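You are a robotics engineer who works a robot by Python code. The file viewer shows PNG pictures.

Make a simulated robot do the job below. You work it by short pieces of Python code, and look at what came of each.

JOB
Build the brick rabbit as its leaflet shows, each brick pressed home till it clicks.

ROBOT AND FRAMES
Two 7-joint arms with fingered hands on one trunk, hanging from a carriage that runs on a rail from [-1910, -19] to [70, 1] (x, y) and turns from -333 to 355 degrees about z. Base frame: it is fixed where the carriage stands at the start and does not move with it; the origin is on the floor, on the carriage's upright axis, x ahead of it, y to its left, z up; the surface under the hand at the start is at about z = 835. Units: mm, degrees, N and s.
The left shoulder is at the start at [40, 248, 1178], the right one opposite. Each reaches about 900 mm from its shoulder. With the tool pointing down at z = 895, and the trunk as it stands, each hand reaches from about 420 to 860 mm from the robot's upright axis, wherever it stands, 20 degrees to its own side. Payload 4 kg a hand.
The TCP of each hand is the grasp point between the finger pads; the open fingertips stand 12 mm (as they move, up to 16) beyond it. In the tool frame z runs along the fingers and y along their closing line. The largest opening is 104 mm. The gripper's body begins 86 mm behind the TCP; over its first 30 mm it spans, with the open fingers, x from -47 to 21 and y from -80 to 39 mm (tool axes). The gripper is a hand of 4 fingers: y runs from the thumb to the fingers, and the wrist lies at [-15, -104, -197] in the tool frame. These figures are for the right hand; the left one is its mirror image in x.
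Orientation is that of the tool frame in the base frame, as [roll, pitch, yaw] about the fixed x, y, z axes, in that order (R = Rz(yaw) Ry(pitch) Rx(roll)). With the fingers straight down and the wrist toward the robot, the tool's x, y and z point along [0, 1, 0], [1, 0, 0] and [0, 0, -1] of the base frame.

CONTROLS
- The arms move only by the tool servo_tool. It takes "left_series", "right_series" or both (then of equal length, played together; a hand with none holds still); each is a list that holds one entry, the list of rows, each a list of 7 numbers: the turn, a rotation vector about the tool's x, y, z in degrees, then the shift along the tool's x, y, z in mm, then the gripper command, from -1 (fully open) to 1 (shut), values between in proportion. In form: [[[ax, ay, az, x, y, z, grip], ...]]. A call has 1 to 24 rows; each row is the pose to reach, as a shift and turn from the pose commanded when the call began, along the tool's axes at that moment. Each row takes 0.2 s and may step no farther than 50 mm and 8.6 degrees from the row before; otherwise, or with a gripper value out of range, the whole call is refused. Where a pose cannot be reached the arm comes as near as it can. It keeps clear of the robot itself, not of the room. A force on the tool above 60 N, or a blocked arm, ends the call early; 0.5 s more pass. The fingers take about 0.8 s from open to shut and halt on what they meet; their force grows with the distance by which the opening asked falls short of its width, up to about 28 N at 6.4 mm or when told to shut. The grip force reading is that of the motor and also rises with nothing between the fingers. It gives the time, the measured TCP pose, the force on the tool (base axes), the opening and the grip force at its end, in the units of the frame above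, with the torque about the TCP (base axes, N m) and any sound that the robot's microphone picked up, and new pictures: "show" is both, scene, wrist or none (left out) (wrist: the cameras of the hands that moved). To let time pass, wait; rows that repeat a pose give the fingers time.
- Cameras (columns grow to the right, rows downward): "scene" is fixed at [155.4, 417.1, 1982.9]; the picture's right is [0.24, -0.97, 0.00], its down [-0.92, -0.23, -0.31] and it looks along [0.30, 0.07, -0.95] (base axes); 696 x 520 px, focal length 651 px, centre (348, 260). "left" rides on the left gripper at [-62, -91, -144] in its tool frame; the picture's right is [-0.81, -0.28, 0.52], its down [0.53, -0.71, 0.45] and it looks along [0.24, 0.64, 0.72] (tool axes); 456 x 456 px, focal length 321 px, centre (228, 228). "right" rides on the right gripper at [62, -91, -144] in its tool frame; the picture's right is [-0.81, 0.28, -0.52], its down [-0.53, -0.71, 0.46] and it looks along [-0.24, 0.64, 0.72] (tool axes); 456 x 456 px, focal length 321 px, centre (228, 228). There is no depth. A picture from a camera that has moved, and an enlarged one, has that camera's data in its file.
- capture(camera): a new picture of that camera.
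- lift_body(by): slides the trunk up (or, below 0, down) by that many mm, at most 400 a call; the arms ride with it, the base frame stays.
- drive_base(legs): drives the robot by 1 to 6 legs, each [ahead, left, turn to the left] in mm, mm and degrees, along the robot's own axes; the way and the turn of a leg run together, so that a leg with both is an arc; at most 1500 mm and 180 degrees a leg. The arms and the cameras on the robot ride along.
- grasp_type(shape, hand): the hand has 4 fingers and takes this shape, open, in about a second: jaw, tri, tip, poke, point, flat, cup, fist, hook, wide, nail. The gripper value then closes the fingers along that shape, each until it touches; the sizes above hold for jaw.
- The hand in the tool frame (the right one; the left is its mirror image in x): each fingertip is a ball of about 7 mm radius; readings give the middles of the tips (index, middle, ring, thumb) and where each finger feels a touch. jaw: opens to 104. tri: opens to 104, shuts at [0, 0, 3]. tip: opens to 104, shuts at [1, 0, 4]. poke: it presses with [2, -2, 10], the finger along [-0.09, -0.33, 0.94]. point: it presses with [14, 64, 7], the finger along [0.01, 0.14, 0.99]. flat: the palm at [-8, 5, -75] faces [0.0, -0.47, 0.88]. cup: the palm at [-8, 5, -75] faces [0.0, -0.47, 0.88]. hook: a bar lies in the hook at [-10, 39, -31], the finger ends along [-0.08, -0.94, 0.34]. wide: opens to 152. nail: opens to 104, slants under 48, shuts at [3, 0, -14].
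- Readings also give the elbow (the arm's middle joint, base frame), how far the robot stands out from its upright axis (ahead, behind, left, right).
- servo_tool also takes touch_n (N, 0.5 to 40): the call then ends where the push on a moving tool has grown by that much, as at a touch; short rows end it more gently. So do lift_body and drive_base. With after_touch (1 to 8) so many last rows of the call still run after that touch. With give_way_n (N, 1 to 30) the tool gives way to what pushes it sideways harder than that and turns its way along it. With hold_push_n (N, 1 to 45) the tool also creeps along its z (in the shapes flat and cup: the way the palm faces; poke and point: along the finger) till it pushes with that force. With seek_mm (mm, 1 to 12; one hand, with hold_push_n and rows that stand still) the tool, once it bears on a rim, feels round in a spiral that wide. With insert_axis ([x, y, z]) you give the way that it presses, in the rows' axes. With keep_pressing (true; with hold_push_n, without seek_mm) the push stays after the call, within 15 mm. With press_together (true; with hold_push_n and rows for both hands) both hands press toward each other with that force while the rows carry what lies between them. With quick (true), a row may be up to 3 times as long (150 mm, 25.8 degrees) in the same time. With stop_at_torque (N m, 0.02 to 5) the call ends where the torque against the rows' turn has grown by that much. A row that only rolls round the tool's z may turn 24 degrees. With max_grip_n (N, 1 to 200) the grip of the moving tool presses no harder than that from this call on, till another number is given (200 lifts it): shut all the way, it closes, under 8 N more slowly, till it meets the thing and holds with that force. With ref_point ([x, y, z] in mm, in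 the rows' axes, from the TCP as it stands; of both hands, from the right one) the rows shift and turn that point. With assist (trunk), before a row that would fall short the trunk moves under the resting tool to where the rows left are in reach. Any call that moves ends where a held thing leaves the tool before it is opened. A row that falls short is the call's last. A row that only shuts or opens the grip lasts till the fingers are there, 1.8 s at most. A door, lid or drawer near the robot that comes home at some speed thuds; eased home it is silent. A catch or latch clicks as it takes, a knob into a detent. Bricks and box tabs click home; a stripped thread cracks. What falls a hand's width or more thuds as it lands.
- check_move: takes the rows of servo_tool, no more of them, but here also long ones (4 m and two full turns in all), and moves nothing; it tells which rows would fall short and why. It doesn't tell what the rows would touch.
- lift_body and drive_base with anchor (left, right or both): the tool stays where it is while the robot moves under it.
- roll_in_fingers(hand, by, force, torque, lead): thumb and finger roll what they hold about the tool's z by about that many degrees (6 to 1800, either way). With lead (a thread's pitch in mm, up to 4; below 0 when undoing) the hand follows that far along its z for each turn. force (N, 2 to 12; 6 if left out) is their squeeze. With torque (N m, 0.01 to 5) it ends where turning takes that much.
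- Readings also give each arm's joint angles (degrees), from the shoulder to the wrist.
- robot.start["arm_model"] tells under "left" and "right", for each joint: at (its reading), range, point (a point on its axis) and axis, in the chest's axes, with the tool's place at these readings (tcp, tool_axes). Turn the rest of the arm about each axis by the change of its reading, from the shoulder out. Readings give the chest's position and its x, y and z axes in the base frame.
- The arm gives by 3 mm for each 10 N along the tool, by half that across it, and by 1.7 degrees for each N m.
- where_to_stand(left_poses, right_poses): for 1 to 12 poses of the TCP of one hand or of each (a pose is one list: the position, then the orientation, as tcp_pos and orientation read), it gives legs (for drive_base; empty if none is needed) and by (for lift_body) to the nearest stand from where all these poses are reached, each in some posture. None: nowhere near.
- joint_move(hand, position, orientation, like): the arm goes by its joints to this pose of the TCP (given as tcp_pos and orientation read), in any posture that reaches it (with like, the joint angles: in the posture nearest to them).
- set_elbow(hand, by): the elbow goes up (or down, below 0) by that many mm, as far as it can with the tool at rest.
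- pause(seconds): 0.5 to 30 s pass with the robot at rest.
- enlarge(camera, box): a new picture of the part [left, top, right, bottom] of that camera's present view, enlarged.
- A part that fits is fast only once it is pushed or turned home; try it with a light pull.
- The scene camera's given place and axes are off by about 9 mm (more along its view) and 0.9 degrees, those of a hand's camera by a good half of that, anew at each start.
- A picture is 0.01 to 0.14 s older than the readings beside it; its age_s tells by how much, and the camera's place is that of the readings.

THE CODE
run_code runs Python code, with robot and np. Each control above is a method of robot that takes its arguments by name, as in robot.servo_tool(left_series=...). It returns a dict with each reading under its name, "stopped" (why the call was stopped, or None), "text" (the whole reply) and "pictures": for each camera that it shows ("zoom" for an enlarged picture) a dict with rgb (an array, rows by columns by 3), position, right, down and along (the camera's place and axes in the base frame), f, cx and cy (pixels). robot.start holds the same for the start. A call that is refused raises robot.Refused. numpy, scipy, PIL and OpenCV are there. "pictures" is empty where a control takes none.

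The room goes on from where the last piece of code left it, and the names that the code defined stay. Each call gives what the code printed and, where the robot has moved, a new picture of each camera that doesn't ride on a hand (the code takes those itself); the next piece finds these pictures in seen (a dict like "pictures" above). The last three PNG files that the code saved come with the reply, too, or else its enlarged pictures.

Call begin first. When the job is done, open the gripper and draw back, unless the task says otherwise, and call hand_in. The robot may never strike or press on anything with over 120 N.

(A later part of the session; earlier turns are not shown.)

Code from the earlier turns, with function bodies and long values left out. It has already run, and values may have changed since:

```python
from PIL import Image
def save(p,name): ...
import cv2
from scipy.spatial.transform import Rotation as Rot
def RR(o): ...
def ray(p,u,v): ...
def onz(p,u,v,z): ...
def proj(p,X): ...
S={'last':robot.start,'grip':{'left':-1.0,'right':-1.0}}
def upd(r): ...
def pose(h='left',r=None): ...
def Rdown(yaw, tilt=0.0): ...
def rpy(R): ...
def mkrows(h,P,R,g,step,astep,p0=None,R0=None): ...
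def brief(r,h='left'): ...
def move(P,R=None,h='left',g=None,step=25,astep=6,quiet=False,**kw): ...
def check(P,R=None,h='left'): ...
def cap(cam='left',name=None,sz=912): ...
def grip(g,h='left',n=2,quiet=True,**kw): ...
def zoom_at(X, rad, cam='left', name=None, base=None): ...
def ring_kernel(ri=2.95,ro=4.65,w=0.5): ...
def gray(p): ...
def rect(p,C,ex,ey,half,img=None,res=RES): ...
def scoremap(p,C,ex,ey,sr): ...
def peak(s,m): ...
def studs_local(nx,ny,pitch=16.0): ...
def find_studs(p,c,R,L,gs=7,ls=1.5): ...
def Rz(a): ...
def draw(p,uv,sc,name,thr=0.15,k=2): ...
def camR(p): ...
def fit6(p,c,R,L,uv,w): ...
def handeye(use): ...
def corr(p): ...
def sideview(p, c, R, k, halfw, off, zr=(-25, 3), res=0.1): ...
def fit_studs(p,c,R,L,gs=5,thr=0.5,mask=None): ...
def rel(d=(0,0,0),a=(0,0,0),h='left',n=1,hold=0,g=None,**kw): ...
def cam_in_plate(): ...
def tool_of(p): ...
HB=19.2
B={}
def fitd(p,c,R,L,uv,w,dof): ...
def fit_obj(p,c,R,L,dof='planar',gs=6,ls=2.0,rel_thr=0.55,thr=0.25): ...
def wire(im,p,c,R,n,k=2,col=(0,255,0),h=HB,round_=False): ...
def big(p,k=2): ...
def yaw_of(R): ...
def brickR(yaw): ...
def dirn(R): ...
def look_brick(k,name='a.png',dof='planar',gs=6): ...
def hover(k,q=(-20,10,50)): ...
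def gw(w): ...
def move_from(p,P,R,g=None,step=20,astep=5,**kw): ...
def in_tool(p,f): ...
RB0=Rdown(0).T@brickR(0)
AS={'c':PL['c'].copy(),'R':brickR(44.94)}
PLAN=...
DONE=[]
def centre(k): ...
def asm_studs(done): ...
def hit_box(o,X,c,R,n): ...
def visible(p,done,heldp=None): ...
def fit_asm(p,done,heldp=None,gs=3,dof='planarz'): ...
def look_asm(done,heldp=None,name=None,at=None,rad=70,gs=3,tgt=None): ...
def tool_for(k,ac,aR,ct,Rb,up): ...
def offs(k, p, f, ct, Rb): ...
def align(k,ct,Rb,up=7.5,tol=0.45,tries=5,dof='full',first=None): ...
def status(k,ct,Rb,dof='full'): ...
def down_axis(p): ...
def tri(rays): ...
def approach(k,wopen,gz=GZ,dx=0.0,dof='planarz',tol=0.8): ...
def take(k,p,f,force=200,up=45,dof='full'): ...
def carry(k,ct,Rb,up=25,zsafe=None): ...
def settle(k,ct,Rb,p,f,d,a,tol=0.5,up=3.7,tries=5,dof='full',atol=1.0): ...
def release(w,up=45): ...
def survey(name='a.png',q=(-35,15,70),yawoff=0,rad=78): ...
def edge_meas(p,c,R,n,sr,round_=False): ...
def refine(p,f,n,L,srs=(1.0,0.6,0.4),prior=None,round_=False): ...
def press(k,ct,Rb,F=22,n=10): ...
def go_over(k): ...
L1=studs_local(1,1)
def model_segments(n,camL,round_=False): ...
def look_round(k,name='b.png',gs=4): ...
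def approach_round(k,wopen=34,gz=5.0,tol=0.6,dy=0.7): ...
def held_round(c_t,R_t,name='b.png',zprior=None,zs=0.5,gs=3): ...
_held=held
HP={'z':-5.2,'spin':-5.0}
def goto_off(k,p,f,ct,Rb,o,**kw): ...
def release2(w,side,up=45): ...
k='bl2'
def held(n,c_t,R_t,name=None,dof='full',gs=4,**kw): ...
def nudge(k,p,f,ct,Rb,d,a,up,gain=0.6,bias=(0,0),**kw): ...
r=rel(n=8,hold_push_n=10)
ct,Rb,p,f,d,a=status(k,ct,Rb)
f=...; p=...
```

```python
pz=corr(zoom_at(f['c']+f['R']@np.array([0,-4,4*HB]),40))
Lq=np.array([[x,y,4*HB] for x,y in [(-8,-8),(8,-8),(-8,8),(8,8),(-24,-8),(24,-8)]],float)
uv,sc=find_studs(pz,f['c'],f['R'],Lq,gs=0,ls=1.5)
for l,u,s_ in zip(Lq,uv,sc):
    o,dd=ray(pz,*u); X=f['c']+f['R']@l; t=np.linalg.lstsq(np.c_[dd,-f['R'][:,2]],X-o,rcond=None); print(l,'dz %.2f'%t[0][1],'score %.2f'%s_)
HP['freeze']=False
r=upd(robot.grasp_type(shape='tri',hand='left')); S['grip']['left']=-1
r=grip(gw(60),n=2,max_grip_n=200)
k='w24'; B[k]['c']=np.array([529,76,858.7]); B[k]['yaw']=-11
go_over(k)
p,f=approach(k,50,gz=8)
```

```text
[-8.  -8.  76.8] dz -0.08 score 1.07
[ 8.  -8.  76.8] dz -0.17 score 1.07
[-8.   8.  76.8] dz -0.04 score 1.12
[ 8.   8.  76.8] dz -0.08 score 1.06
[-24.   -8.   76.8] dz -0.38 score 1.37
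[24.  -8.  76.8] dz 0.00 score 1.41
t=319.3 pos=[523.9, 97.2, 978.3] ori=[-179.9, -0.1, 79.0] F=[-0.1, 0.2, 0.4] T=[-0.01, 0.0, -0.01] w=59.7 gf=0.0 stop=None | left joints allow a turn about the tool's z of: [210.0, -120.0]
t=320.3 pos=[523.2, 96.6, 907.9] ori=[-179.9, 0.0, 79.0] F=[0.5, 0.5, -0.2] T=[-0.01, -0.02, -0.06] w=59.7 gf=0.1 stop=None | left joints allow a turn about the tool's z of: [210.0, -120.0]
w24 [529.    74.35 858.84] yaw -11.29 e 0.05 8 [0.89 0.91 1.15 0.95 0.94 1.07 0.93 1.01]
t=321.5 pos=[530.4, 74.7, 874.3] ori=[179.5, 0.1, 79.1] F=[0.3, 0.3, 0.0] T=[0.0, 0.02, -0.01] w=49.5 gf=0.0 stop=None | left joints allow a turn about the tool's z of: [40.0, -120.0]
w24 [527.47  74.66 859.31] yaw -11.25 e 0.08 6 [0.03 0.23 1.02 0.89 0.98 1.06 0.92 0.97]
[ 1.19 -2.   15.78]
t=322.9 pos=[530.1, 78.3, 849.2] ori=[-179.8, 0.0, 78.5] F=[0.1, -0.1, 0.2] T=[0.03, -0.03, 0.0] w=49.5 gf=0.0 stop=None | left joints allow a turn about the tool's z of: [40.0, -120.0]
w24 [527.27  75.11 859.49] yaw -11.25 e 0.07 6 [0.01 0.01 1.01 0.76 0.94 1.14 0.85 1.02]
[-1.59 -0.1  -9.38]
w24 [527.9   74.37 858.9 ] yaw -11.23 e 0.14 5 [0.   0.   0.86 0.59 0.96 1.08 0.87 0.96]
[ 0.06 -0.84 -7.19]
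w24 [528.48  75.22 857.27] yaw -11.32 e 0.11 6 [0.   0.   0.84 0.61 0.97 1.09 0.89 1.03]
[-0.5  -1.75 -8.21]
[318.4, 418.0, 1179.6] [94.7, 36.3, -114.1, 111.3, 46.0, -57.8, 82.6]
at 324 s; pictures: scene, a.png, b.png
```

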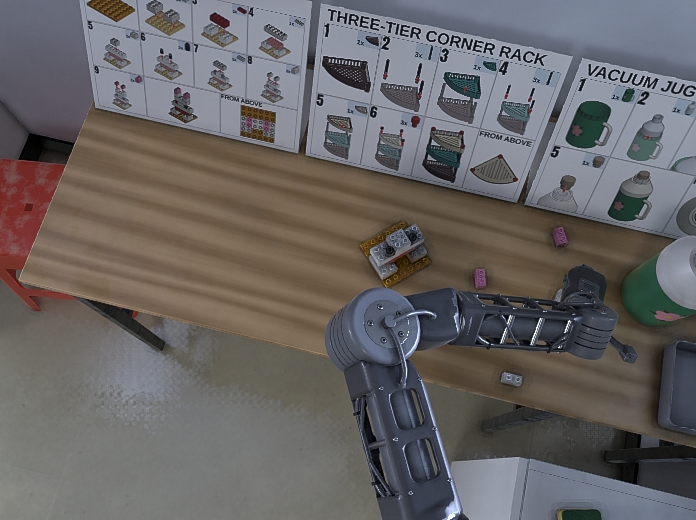

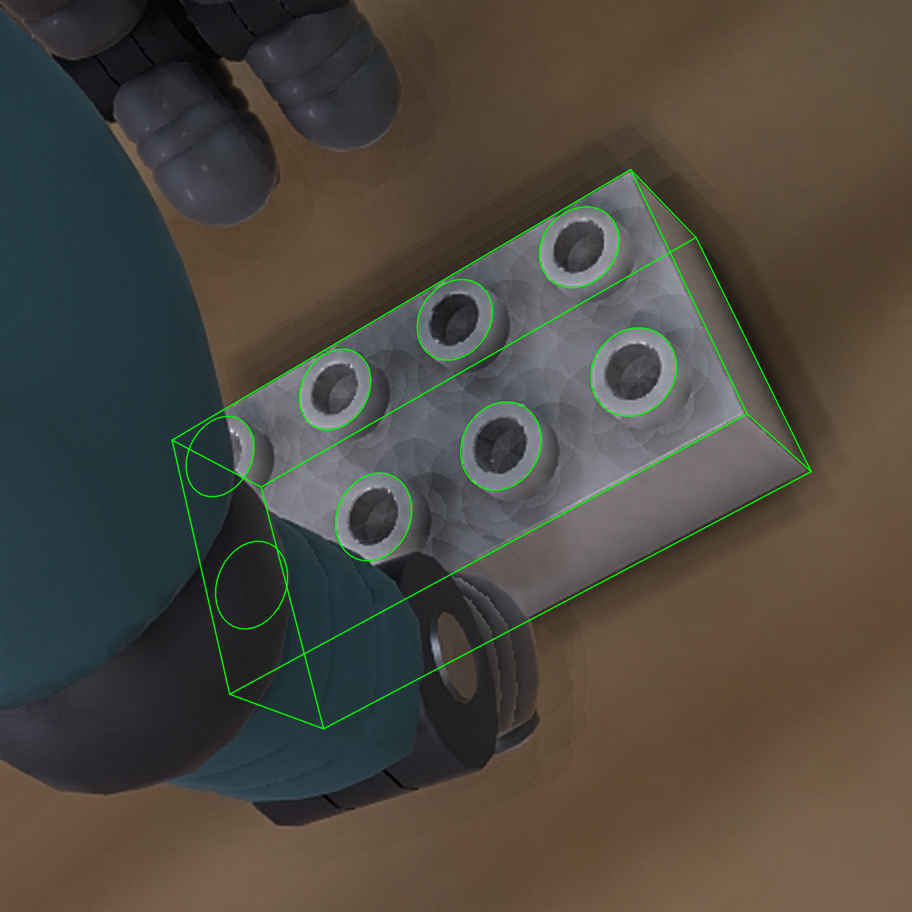

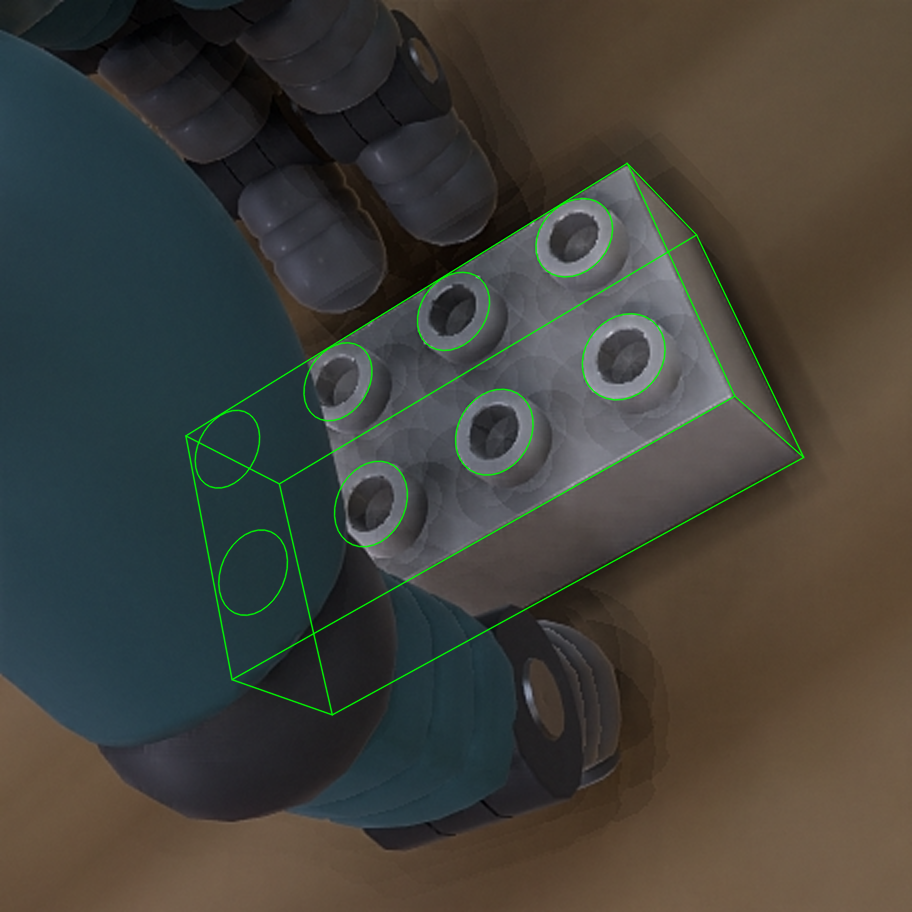

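```python
ct,Rb=take(k,p,f)
carry(k,ct,Rb)
ct,Rb,p,f,d,a=status(k,ct,Rb)
assert np.abs(d[:2]).max()<6 and f['n']>=6
AS['c'][:2]=f['c'][:2]; AS['R']=f['R']
r=goto_off(k,p,f,ct,Rb,(0,0,8),step=5); ct,Rb,p,f,d,a=status(k,ct,Rb)
for it in range(3):
    if np.hypot(d[0],d[1])<0.8 and np.abs(a).max()<0.8: break
    r=nudge(k,p,f,ct,Rb,d,a,6.5,gain=0.75); ct,Rb,p,f,d,a=status(k,ct,Rb)
for it in range(5):
    r=nudge(k,p,f,ct,Rb,d,a,3.3,gain=0.7,step=1.5); ct,Rb,p,f,d,a=status(k,ct,Rb)
    if np.hypot(d[0],d[1])<0.5 and d[2]<3.9: break
```

```text
t=326.1 pos=[531.5, 75.9, 850.2] ori=[-179.8, 0.0, 79.1] F=[-0.8, 0.3, 0.3] T=[0.0, 0.0, -0.03] w=23.7 gf=28.2 stop=None | left_touch: [[-8.6, 15.3, 4.2], [9.3, 15.7, 4.6], -, [-0.1, -15.0, 2.8]] | left joints allow a turn about the tool's z of: [40.0, -120.0]
t=327.6 pos=[531.7, 74.5, 896.4] ori=[-179.9, 0.0, 79.1] F=[0.0, 0.3, 0.3] T=[0.01, 0.02, 0.04] w=23.7 gf=27.8 stop=None | left_touch: [[-9.2, 16.3, 4.5], [8.9, 15.8, 4.1], -, [0.2, -14.6, 2.6]] | left joints allow a turn about the tool's z of: [210.0, -120.0]
held [-0.99 -0.01 -9.09] tilt [ 1.19  0.82 -0.43] e 0.01 edge 0.18/54 [0.   0.   0.39 0.65 1.15 1.22 1.   0.95]
t=331.7 pos=[542.8, 410.7, 964.2] ori=[178.8, 1.1, 134.5] F=[0.5, 1.2, -0.6] T=[-0.02, -0.01, -0.03] w=23.7 gf=28.1 stop=None | left_touch: [[-9.1, 16.2, 4.5], [9.8, 16.3, 3.1], -, [-0.1, -15.4, 2.7]] | left joints allow a turn about the tool's z of: [230.0, -100.0]
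t=332.3 pos=[544.3, 408.6, 957.2] ori=[178.5, 0.5, 134.4] F=[-0.1, -0.1, 0.4] T=[0.03, -0.02, 0.0] w=23.7 gf=28.1 stop=None | left_touch: [[-9.4, 16.7, 4.6], [9.0, 16.2, 4.2], -, [0.3, -15.4, 3.5]] | left joints allow a turn about the tool's z of: [230.0, -100.0]
[170.4, 548.7, 1197.1] [106.6, 71.6, -111.9, 112.9, 53.5, -80.3, 90.9]
held [-0.91 -0.09 -9.2 ] tilt [ 1.07  0.82 -0.74] e 0.06 edge 0.27/57 [0.   0.01 0.41 0.75 0.93 1.19 1.06 0.97]
asm [544.76 409.06 845.37] yaw 44.97 e 0.20 n 13
  off [-0.55 -1.88 24.41] ang [0.46 0.35 0.18]
   F [0.9, 0.2, 0.2] None 
held [-0.93 -0.16 -9.3 ] tilt [ 1.16  0.77 -0.72] e 0.04 edge 0.27/58 [0.   0.01 0.4  0.75 0.91 1.13 1.04 0.98]
asm [545.15 410.46 846.53] yaw 44.97 e 0.20 n 13
  off [-0.39 -0.55  9.28] ang [-0.23  0.02  0.21]
   F [-1.8, 0.1, 1.1] None 
held [-0.96 -0.29 -9.54] tilt [ 1.32  1.   -0.73] e 0.02 edge 0.20/62 [0.   0.01 0.38 0.73 0.96 1.21 0.99 0.98]
asm [544.8  410.51 845.71] yaw 45.13 e 0.19 n 13
  off [ 0.16 -0.31  3.72] ang [-0.42  0.28  0.1 ]
at 335 s; pictures: scene, b.png, a.png
```

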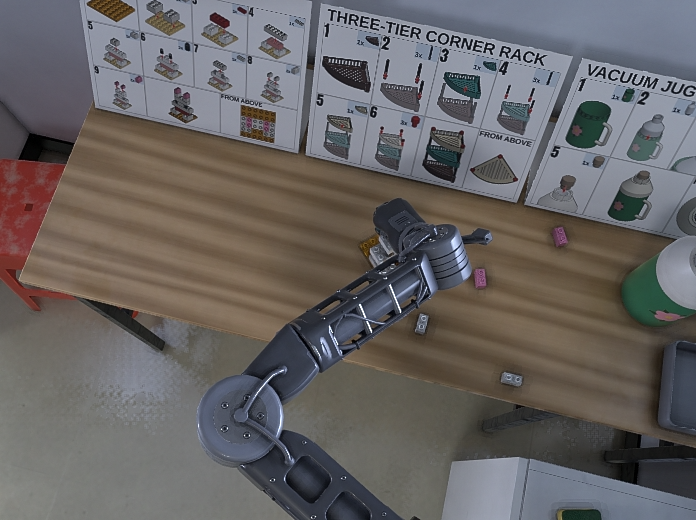

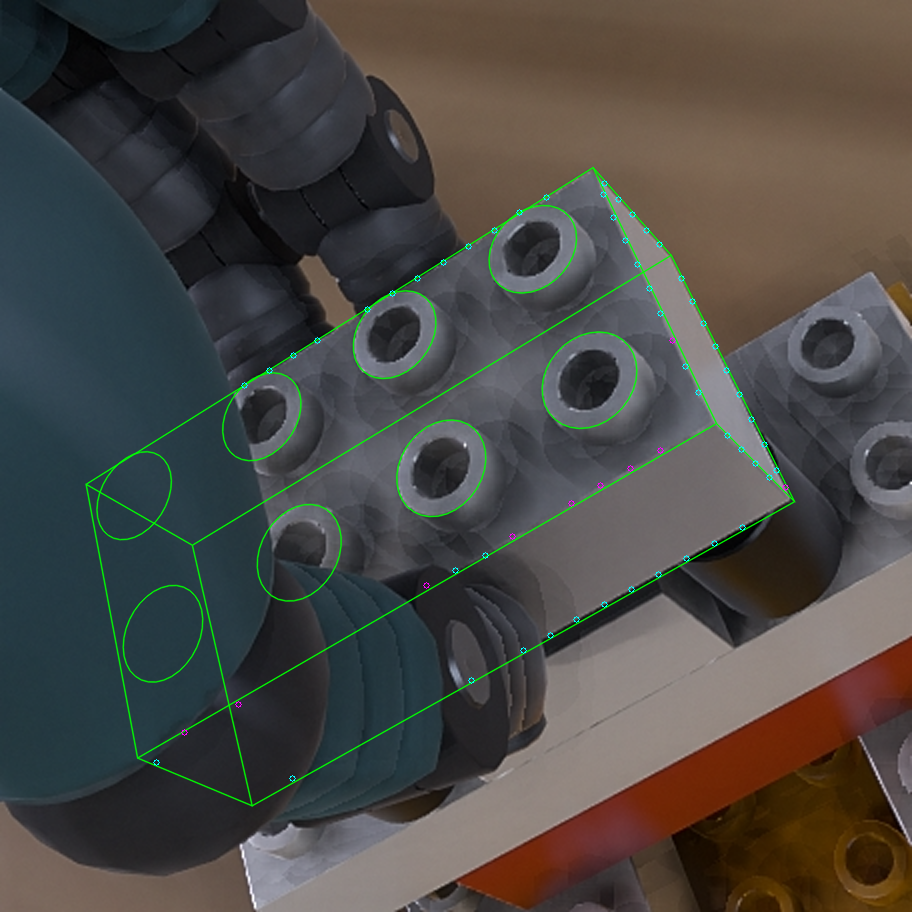

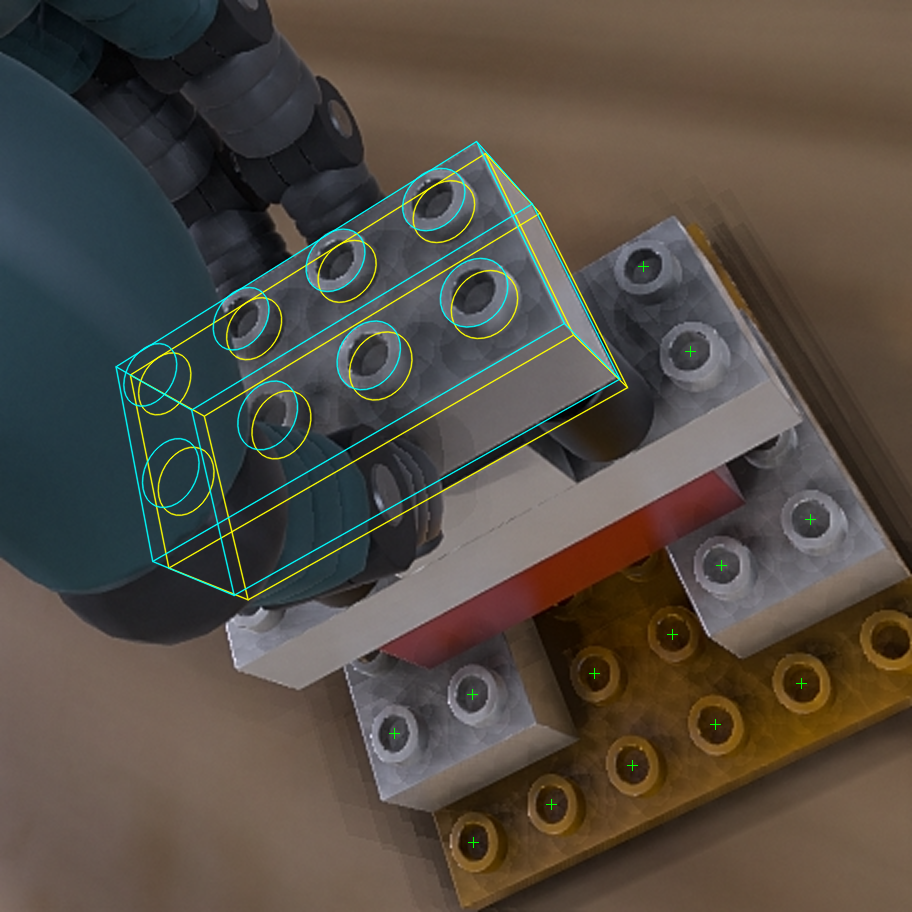

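```python
def push(F,n=10,comp=0.06):
    P,Rt=pose(); v=Rt.T@np.array([-comp*F,0,0.]); v[2]=0
    rows=[[0,0,0,*map(float,v*min(1,(q+1)/4)),1.0] for q in range(n)]
    r=upd(robot.servo_tool(left_series=[rows],hold_push_n=F)); brief(r); return r
r=push(22)
ct,Rb,p,f,d,a=status(k,ct,Rb)
if 'click' in r['text'] and d[2]<0.8:
    AS['c'][:2]=f['c'][:2]; AS['R']=f['R']
    release(48); DONE.append(k); p,f=survey('c.png')
```

```text
t=336.8 pos=[548.3, 412.0, 930.8] ori=[178.8, 1.2, 134.4] F=[-6.1, -0.8, 20.4] T=[-0.05, 0.09, 0.09] w=25.1 gf=27.4 stop=None | left_touch: [[-9.3, 15.9, 2.9], [9.8, 15.4, 3.5], -, [0.1, -15.8, 1.7]] | left joints allow a turn about the tool's z of: [230.0, -100.0] | heard: click
held [ -0.44  -0.94 -11.11] tilt [ 1.31  1.39 -0.56] e 0.07 edge 0.27/57 [0.   0.01 0.34 0.53 0.96 1.07 0.94 0.98]
asm [545.73 410.22 846.6 ] yaw 44.99 e 0.23 n 12
  off [ 0.15 -0.04 -0.17] ang [-0.06  0.25  0.11]
F before release [-5.6, -0.6, 20.4]
 eased [-0.8, -0.2, 11.0]
t=339.6 pos=[546.1, 410.8, 931.6] ori=[178.9, 1.1, 134.4] F=[0.1, -0.6, 0.0] T=[0.02, 0.0, -0.04] w=48.9 gf=0.1 stop=None | left joints allow a turn about the tool's z of: [230.0, -100.0]
t=341.0 pos=[543.8, 412.1, 970.5] ori=[178.9, 1.1, 134.4] F=[0.8, -0.5, 0.1] T=[0.01, -0.02, -0.04] w=48.9 gf=0.0 stop=None | left joints allow a turn about the tool's z of: [230.0, -110.0]
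asm [547.91 410.63 846.14] yaw 44.36 e 0.20 n 22
level 0 side -1 height error -0.01
level 0 side 1 height error 0.0
level 1 side -1 height error [0.2 0. ]
level 1 side 1 height error [-0.1  0.1]
level 3 side 1 height error [-0.1  0. ]
level 5 side -1 height error [-0.2  0.  -0.2 -0.1]
level 5 side 1 height error [-0.2 -0.2 -0.2 -0.2]
at 343 s; pictures: scene, b.png, a.png, c.png
```

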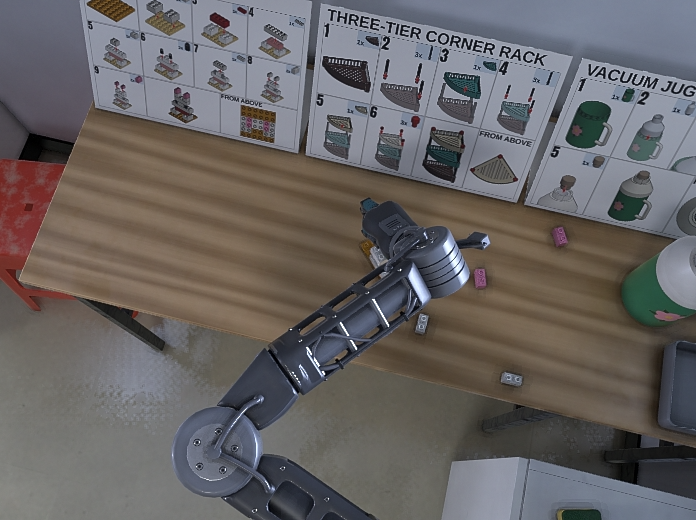

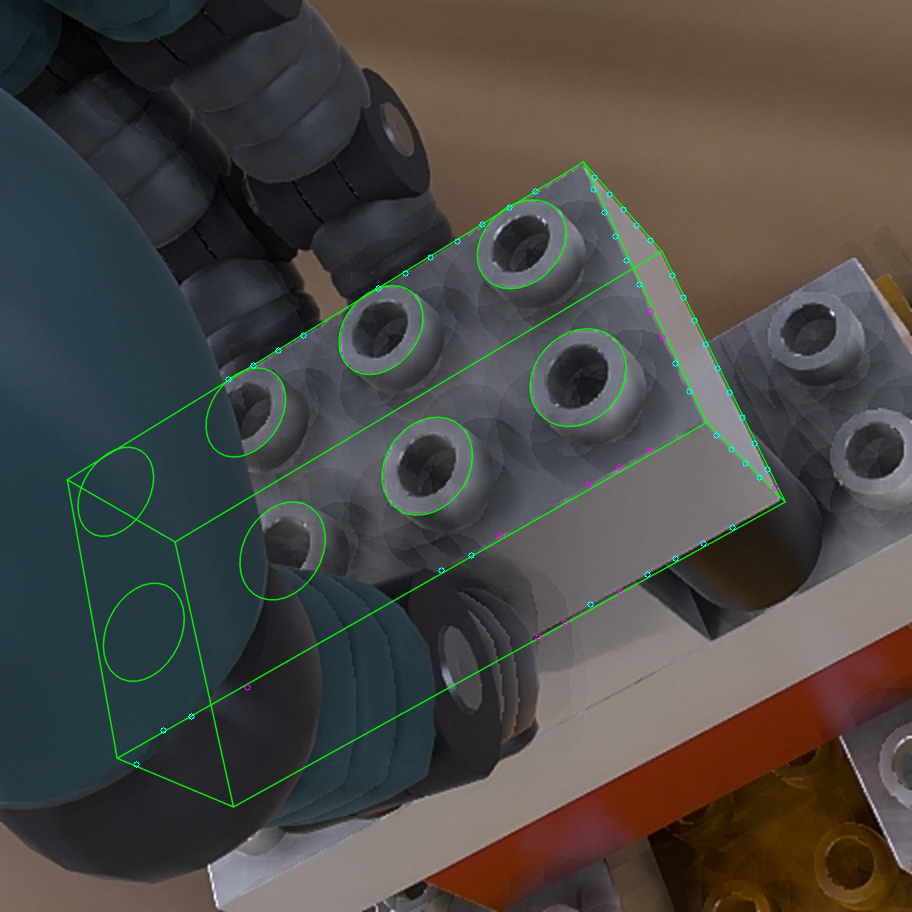

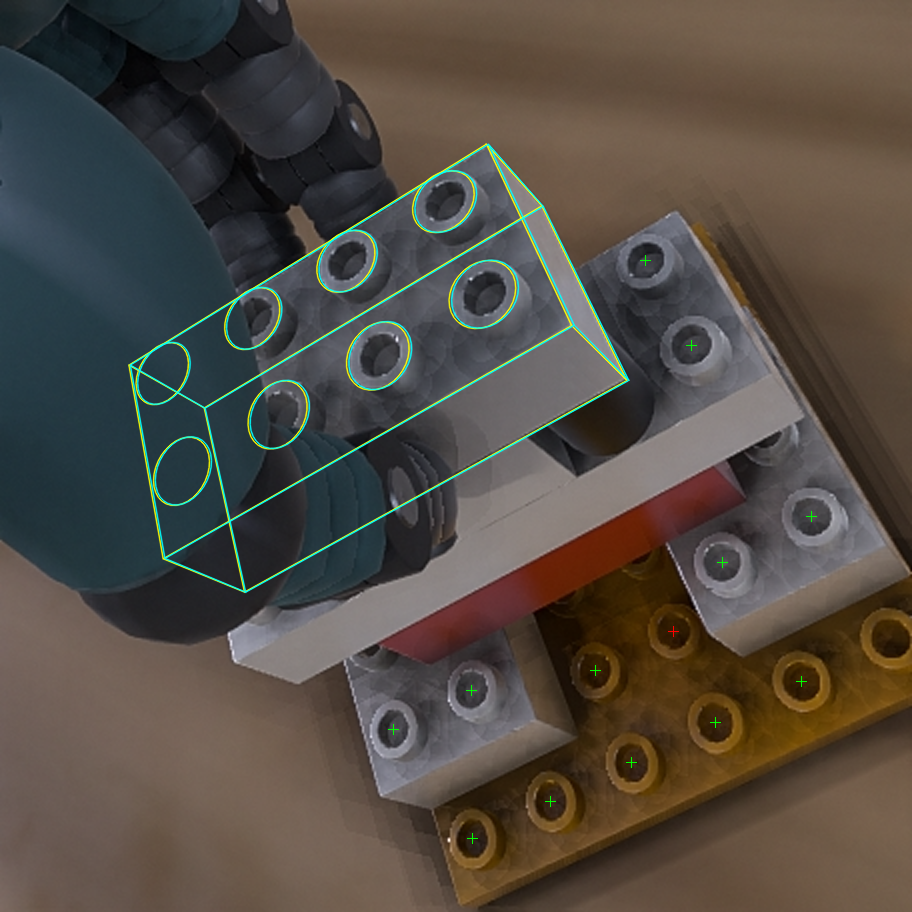

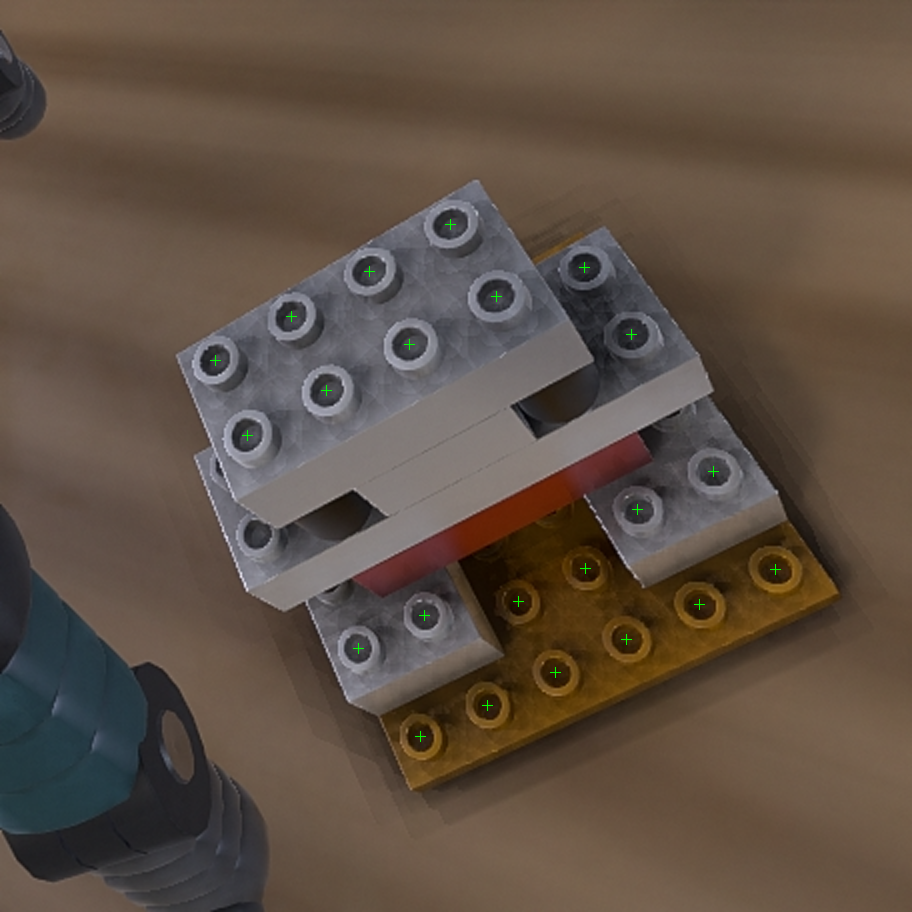

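```python
r=upd(robot.grasp_type(shape='tip',hand='left')); S['grip']['left']=-1
r=grip(gw(60),n=2)
def approach2(k,wopen=48,gz=6.5,tol=0.7,dy=0.7):
    b=B[k]; b['c'][2]=858.4
    P,R=hover(k,(-15,8,42)); t=check(P,R); assert t.startswith('every row'),t
    r=move(P,R,g=gw(wopen+8))
    def lk(name,gs):
        p,f=look_brick(k,name,dof='planar',gs=gs); b['c']=np.r_[f['c'][:2],858.4]
        if f['n']==2: b['yaw']=dirn(f['R'])
        print('  in tool',in_tool(p,f)[0]); return p,f
    p,f=lk('a.png',7); p,f=lk('a.png',3); assert f['n']==2 and f['e']<1.0
    R=Rdown(b['yaw']); o=R@np.array([0,dy,0])
    r=move_from(p,f['c']+o+[0,0,15],R,g=gw(wopen),step=12); brief(r)
    p,f=lk('a.png',3); R=Rdown(b['yaw'])
    r=move_from(p,f['c']+o-[0,0,gz],R,step=6,touch_n=3); brief(r)
    for it in range(5):
        p,f=lk('b.png',3); ct=in_tool(p,f)[0]
        if (abs(ct[0])<tol and abs(ct[1]+dy)<1.1 and abs(ct[2]+gz)<1.0) or it==4 or r['stopped']: break
        P0,R0=tool_of(p); T=f['c']+o-[0,0,gz]
        r=move_from(p,P0+0.75*(T-P0),R,touch_n=3)
    print(S['last']['left_elbow'],S['last']['left_joint angles']); return p,f
k='w12a'; B[k]['c']=B[k]['c']+[-1.5,0,0]
go_over(k)
p,f=approach2(k)
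```

```text
t=349.6 pos=[416.5, 355.9, 991.5] ori=[179.9, -0.2, 88.9] F=[0.3, -0.7, -1.4] T=[-0.03, 0.03, 0.01] w=61.1 gf=0.1 stop=None | left joints allow a turn about the tool's z of: [210.0, -120.0]
t=350.9 pos=[415.3, 350.0, 902.6] ori=[-180.0, -0.1, 88.9] F=[0.0, 0.1, -0.1] T=[-0.01, -0.01, 0.01] w=54.7 gf=0.0 stop=None | left joints allow a turn about the tool's z of: [220.0, -110.0]
w12a [425.19 333.36 858.4 ] yaw -2.23 e 0.03 2 [1.24 0.92]
  in tool [-14.27  11.11  43.4 ]
w12a [425.2  333.34 858.4 ] yaw -2.24 e 0.02 2 [1.23 0.93]
  in tool [-14.29  11.12  43.4 ]
t=352.2 pos=[427.5, 335.2, 873.5] ori=[179.9, 0.3, 87.8] F=[0.7, 0.1, 1.0] T=[0.01, 0.02, 0.04] w=47.8 gf=0.0 stop=None | left joints allow a turn about the tool's z of: [220.0, -120.0]
w12a [425.59 334.35 858.4 ] yaw -2.37 e 0.13 2 [1.31 0.81]
  in tool [-0.28 -0.82 14.68]
t=353.5 pos=[429.1, 335.2, 852.1] ori=[179.9, 0.3, 87.8] F=[-0.5, -0.4, -0.3] T=[0.02, -0.03, -0.03] w=47.8 gf=0.1 stop=None | left joints allow a turn about the tool's z of: [220.0, -120.0]
w12a [425.67 334.37 858.4 ] yaw -2.28 e 0.29 2 [1.25 0.69]
  in tool [-0.9  -1.79 -5.75]
w12a [424.97 334.74 858.4 ] yaw -2.26 e 0.16 2 [1.24 0.69]
  in tool [-0.4  -0.85 -5.89]
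[65.5, 575.2, 1148.3] [97.1, 90.5, -118.3, 133.9, 42.8, -51.0, 58.4]
at 354 s; pictures: scene, a.png, b.png
```

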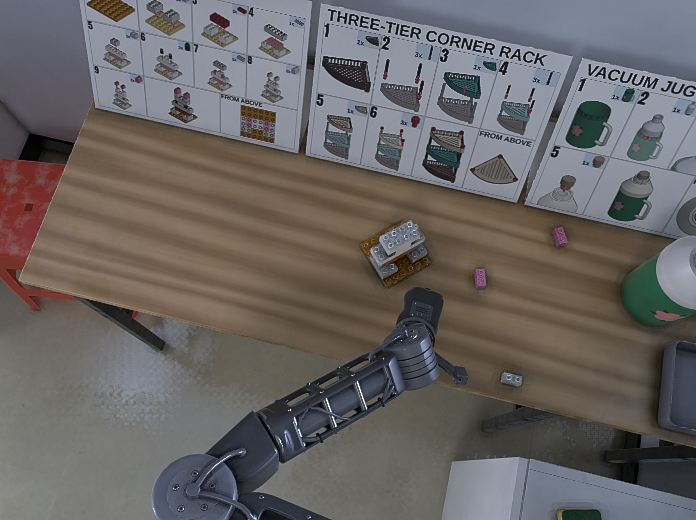

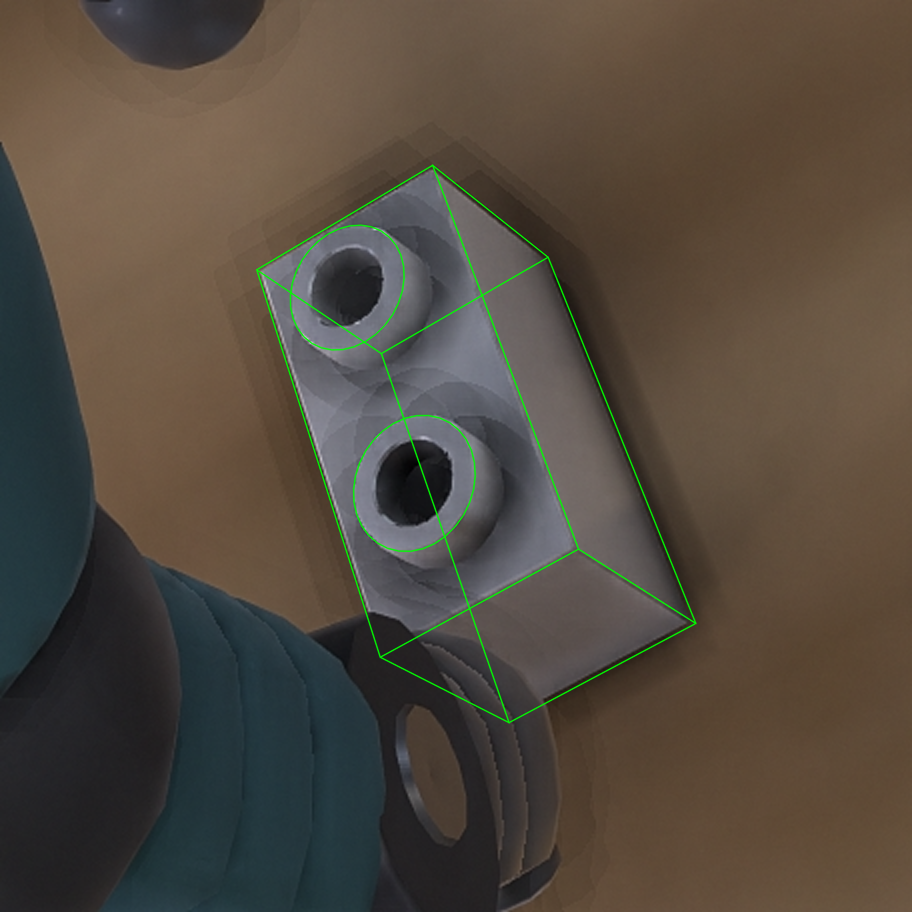

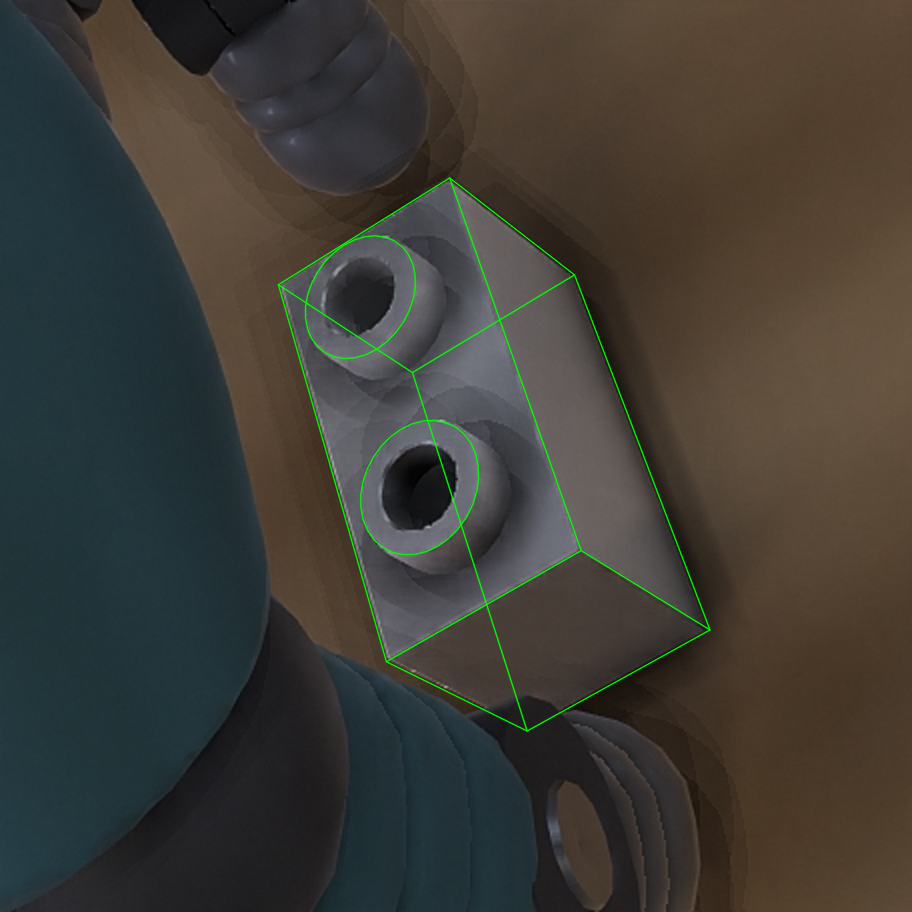

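```python
PLAN['w12a']=(4,2,1,2,6); PLAN['w12b']=(1,2,1,2,6); PLAN['pinkA']=(4,2,1,2,7); PLAN['pinkB']=(1,2,1,2,7)
def take2(k,p,f):
    r=grip(1,n=4,max_grip_n=7); r=grip(1,n=2,max_grip_n=17); brief(r)
    r=rel((0,0,-40),n=5); brief(r)
    ct,Rb=held((1,2),in_tool(p,f)[0],RB0,'b.png',srs=(1.5,0.8,0.4)); return held((1,2),ct,Rb,'b.png',gs=2)
ct,Rb=take2(k,p,f)
carry(k,ct,Rb)
ct,Rb,p,f,d,a=status(k,ct,Rb)
```

```text
t=357.1 pos=[427.8, 336.4, 852.3] ori=[-179.8, -0.2, 87.9] F=[0.4, 0.0, 0.4] T=[0.0, -0.02, 0.0] w=27.4 gf=16.2 stop=None | left_touch: [[-0.8, 16.5, 3.2], -, -, [0.0, -14.9, 3.0]] | left joints allow a turn about the tool's z of: [220.0, -120.0]
t=358.6 pos=[427.3, 336.3, 891.8] ori=[-179.9, -0.2, 87.9] F=[0.1, -0.5, 0.6] T=[-0.04, 0.01, -0.02] w=26.9 gf=16.8 stop=None | left_touch: [[-1.5, 15.9, 3.7], -, -, [-1.3, -14.6, 2.9]] | left joints allow a turn about the tool's z of: [220.0, -120.0]
held [-1.09  0.54 -5.57] tilt [ 0.68 -1.17  1.41] e 0.10 edge 0.42/42 [1.   0.94]
held [-0.81  0.96 -4.91] tilt [ 0.47 -1.37  1.48] e 0.45 edge 0.48/42 [0.99 0.9 ]
t=361.8 pos=[562.3, 394.1, 985.2] ori=[179.8, -1.4, 135.7] F=[-0.2, -0.6, 0.0] T=[-0.01, 0.02, 0.01] w=25.9 gf=17.5 stop=None | left_touch: [[-2.0, 16.0, 4.1], -, -, [-2.2, -15.6, 3.1]] | left joints allow a turn about the tool's z of: [220.0, -110.0]
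t=362.5 pos=[563.2, 394.5, 978.6] ori=[179.2, -1.6, 135.7] F=[-1.1, 0.4, -1.3] T=[0.03, 0.02, -0.02] w=26.2 gf=16.7 stop=None | left_touch: [[-2.3, 16.2, 4.5], -, -, [-1.8, -14.4, 4.0]] | left joints allow a turn about the tool's z of: [220.0, -110.0]
[196.4, 531.1, 1194.8] [104.6, 65.8, -105.3, 107.9, 57.1, -86.3, 88.9]
held [-1.03  1.44 -4.21] tilt [-0.48 -1.9  -0.19] e 0.84 edge 0.36/41 [0.91 0.99]
asm [546.54 410.   845.1 ] yaw 44.38 e 0.20 n 13
  off [-0.07  2.87 22.37] ang [ 1.47 -0.39  1.54]
at 363 s; pictures: scene, b.png, a.png
```

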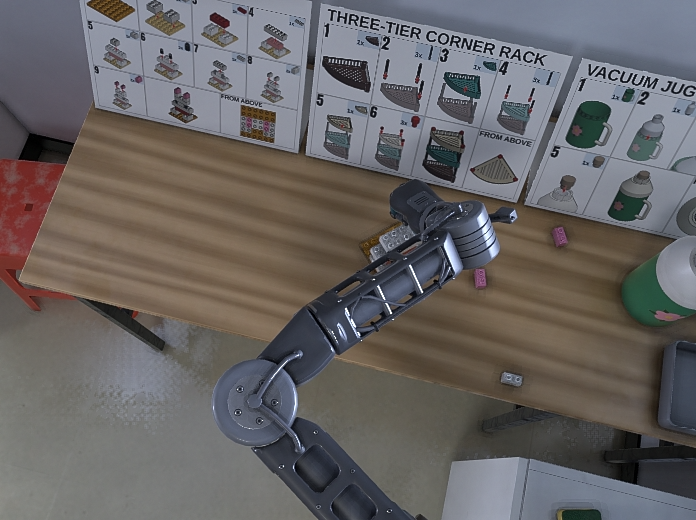

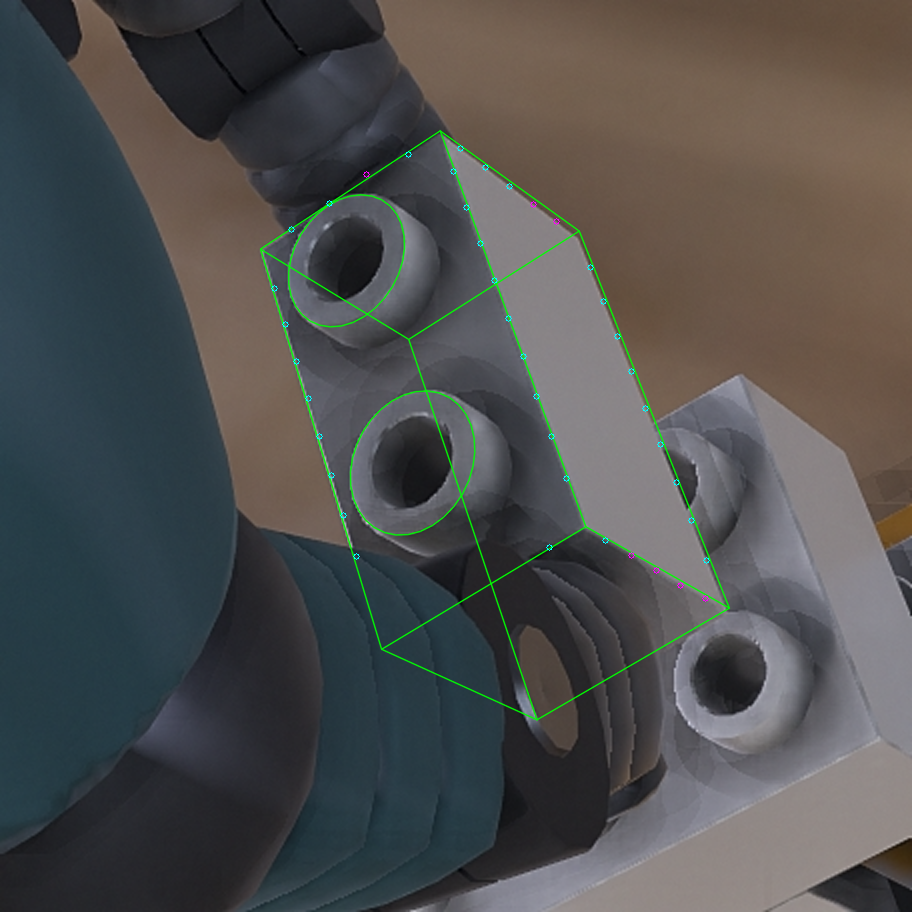

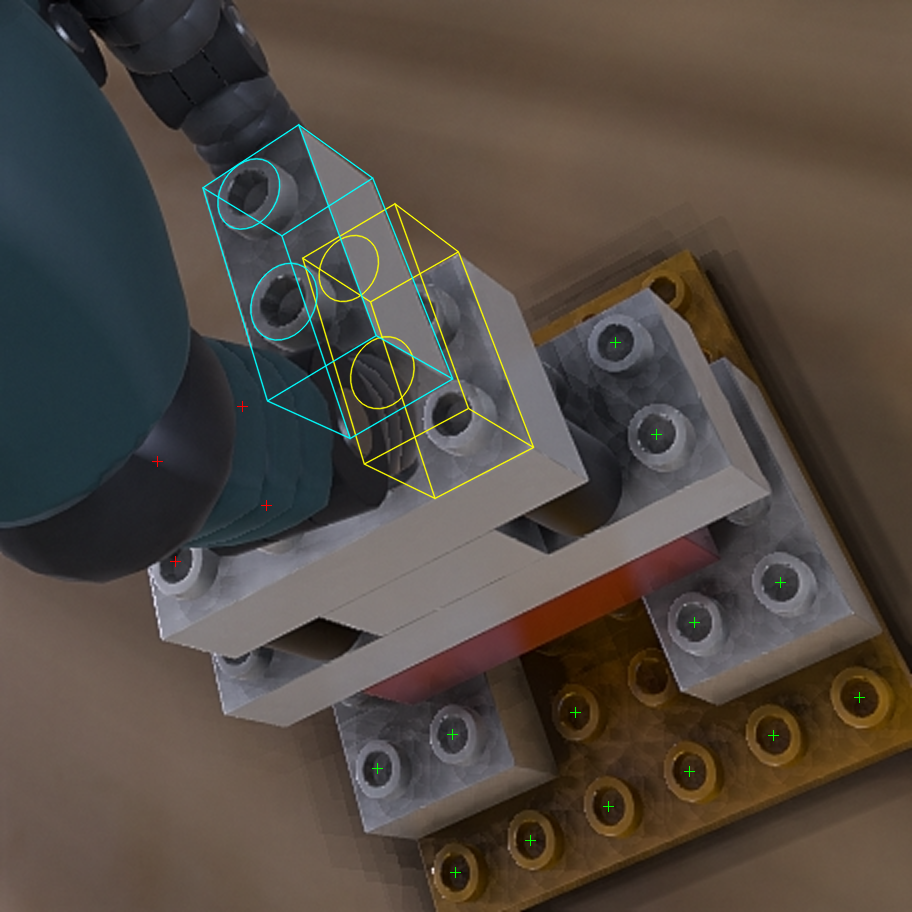

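```python
def held12(c_t,R_t,name='b.png',gs=2.5):
    n=(1,2); L=studs_local(*n)
    P,Rt=pose(); p=corr(zoom_at(P+Rt@(c_t+[0,0,10]),28)); P,Rt=tool_of(p)
    cam=Rt.T@(p['position']-P); c_t=c_t+(c_t-cam)*(HP['z']-c_t[2])/(c_t-cam)[2]
    f=fit_obj(p,P+Rt@c_t,Rt@R_t,L,'planar',gs=gs,rel_thr=0.5)
    f=refine(p,f,n,L,srs=(1.2,0.7,0.4),prior=lambda c,R:np.array([((Rt.T@(c-P))[2]-HP['z'])*0.8]*12))
    ct,Rb=in_tool(p,f)
    print('held',ct,'tilt',Rot.from_matrix(Rb@RB0.T).as_rotvec(degrees=True),'e %.2f edge %.2f/%d'%(f['e'],f['ee'],len(f['er'])),f['sc'])
    im=wire(big(p),p,f['c'],f['R'],n)
    for u,e in zip(f['E'],f['er']): cv2.circle(im,(int(u[0]*2),int(u[1]*2)),3,(0,255,255) if abs(e)<1 else (255,0,255),1)
    Image.fromarray(im).save(name); return ct,Rb
_held2=held
def held(n,c_t,R_t,name=None,dof='full',gs=4,**kw):
    if tuple(n)==(1,2): return held12(c_t,R_t,name or 'b.png')
    return _held2(n,c_t,R_t,name,dof,gs,**kw)
HP['z']=-5.8
AS['c'][:2]=f['c'][:2]; AS['R']=f['R']
ct,Rb,p,f,d,a=status(k,ct,Rb)
def set_on(k,ct,Rb,p,f,d,a):
    r=goto_off(k,p,f,ct,Rb,(0,0,8),step=5); ct,Rb,p,f,d,a=status(k,ct,Rb)
    for it in range(4):
        if np.hypot(d[0],d[1])<0.8 and np.abs(a).max()<1.0 and d[2]<8.5: break
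        r=nudge(k,p,f,ct,Rb,d,a,6.5,gain=0.75); ct,Rb,p,f,d,a=status(k,ct,Rb)
    for it in range(5):
        r=nudge(k,p,f,ct,Rb,d,a,3.3,gain=0.7,step=1.5); ct,Rb,p,f,d,a=status(k,ct,Rb)
        if np.hypot(d[0],d[1])<0.5 and d[2]<3.8: break
    return ct,Rb,p,f,d,a
ct,Rb,p,f,d,a=set_on(k,ct,Rb,p,f,d,a)
```

```text
held [-1.69  0.44 -5.75] tilt [ 0.11 -1.37 -0.42] e 0.23 edge 0.66/43 [0.9 1. ]
asm [546.51 410.03 845.05] yaw 44.40 e 0.19 n 13
  off [ 0.48  1.6  23.92] ang [0.88 0.13 1.77]
   F [0.6, 0.1, 0.2] None 
held [-1.69  0.39 -5.88] tilt [ 0.51 -1.38 -0.43] e 0.14 edge 0.41/43 [0.89 1.02]
asm [546.14 409.21 845.49] yaw 44.40 e 0.21 n 13
  off [ 1.05 -0.08  7.78] ang [-0.38 -0.27 -0.1 ]
   F [1.1, -0.6, 0.6] None 
held [-1.69  0.39 -5.86] tilt [ 0.55 -1.38 -0.46] e 0.41 edge 0.48/42 [0.87 0.98]
asm [544.68 409.28 845.89] yaw 44.42 e 0.22 n 13
  off [0.18 0.34 6.55] ang [-0.19  0.2  -0.02]
   F [-0.2, 1.2, 1.3] None 
held [-1.65  0.42 -5.84] tilt [ 0.41 -1.45 -0.37] e 0.48 edge 0.54/45 [0.86 1.  ]
asm [545.46 410.38 846.05] yaw 44.36 e 0.18 n 13
  off [-0.04  0.36  2.95] ang [-0.01  0.14 -0.11]
at 366 s; pictures: scene, b.png, a.png
```

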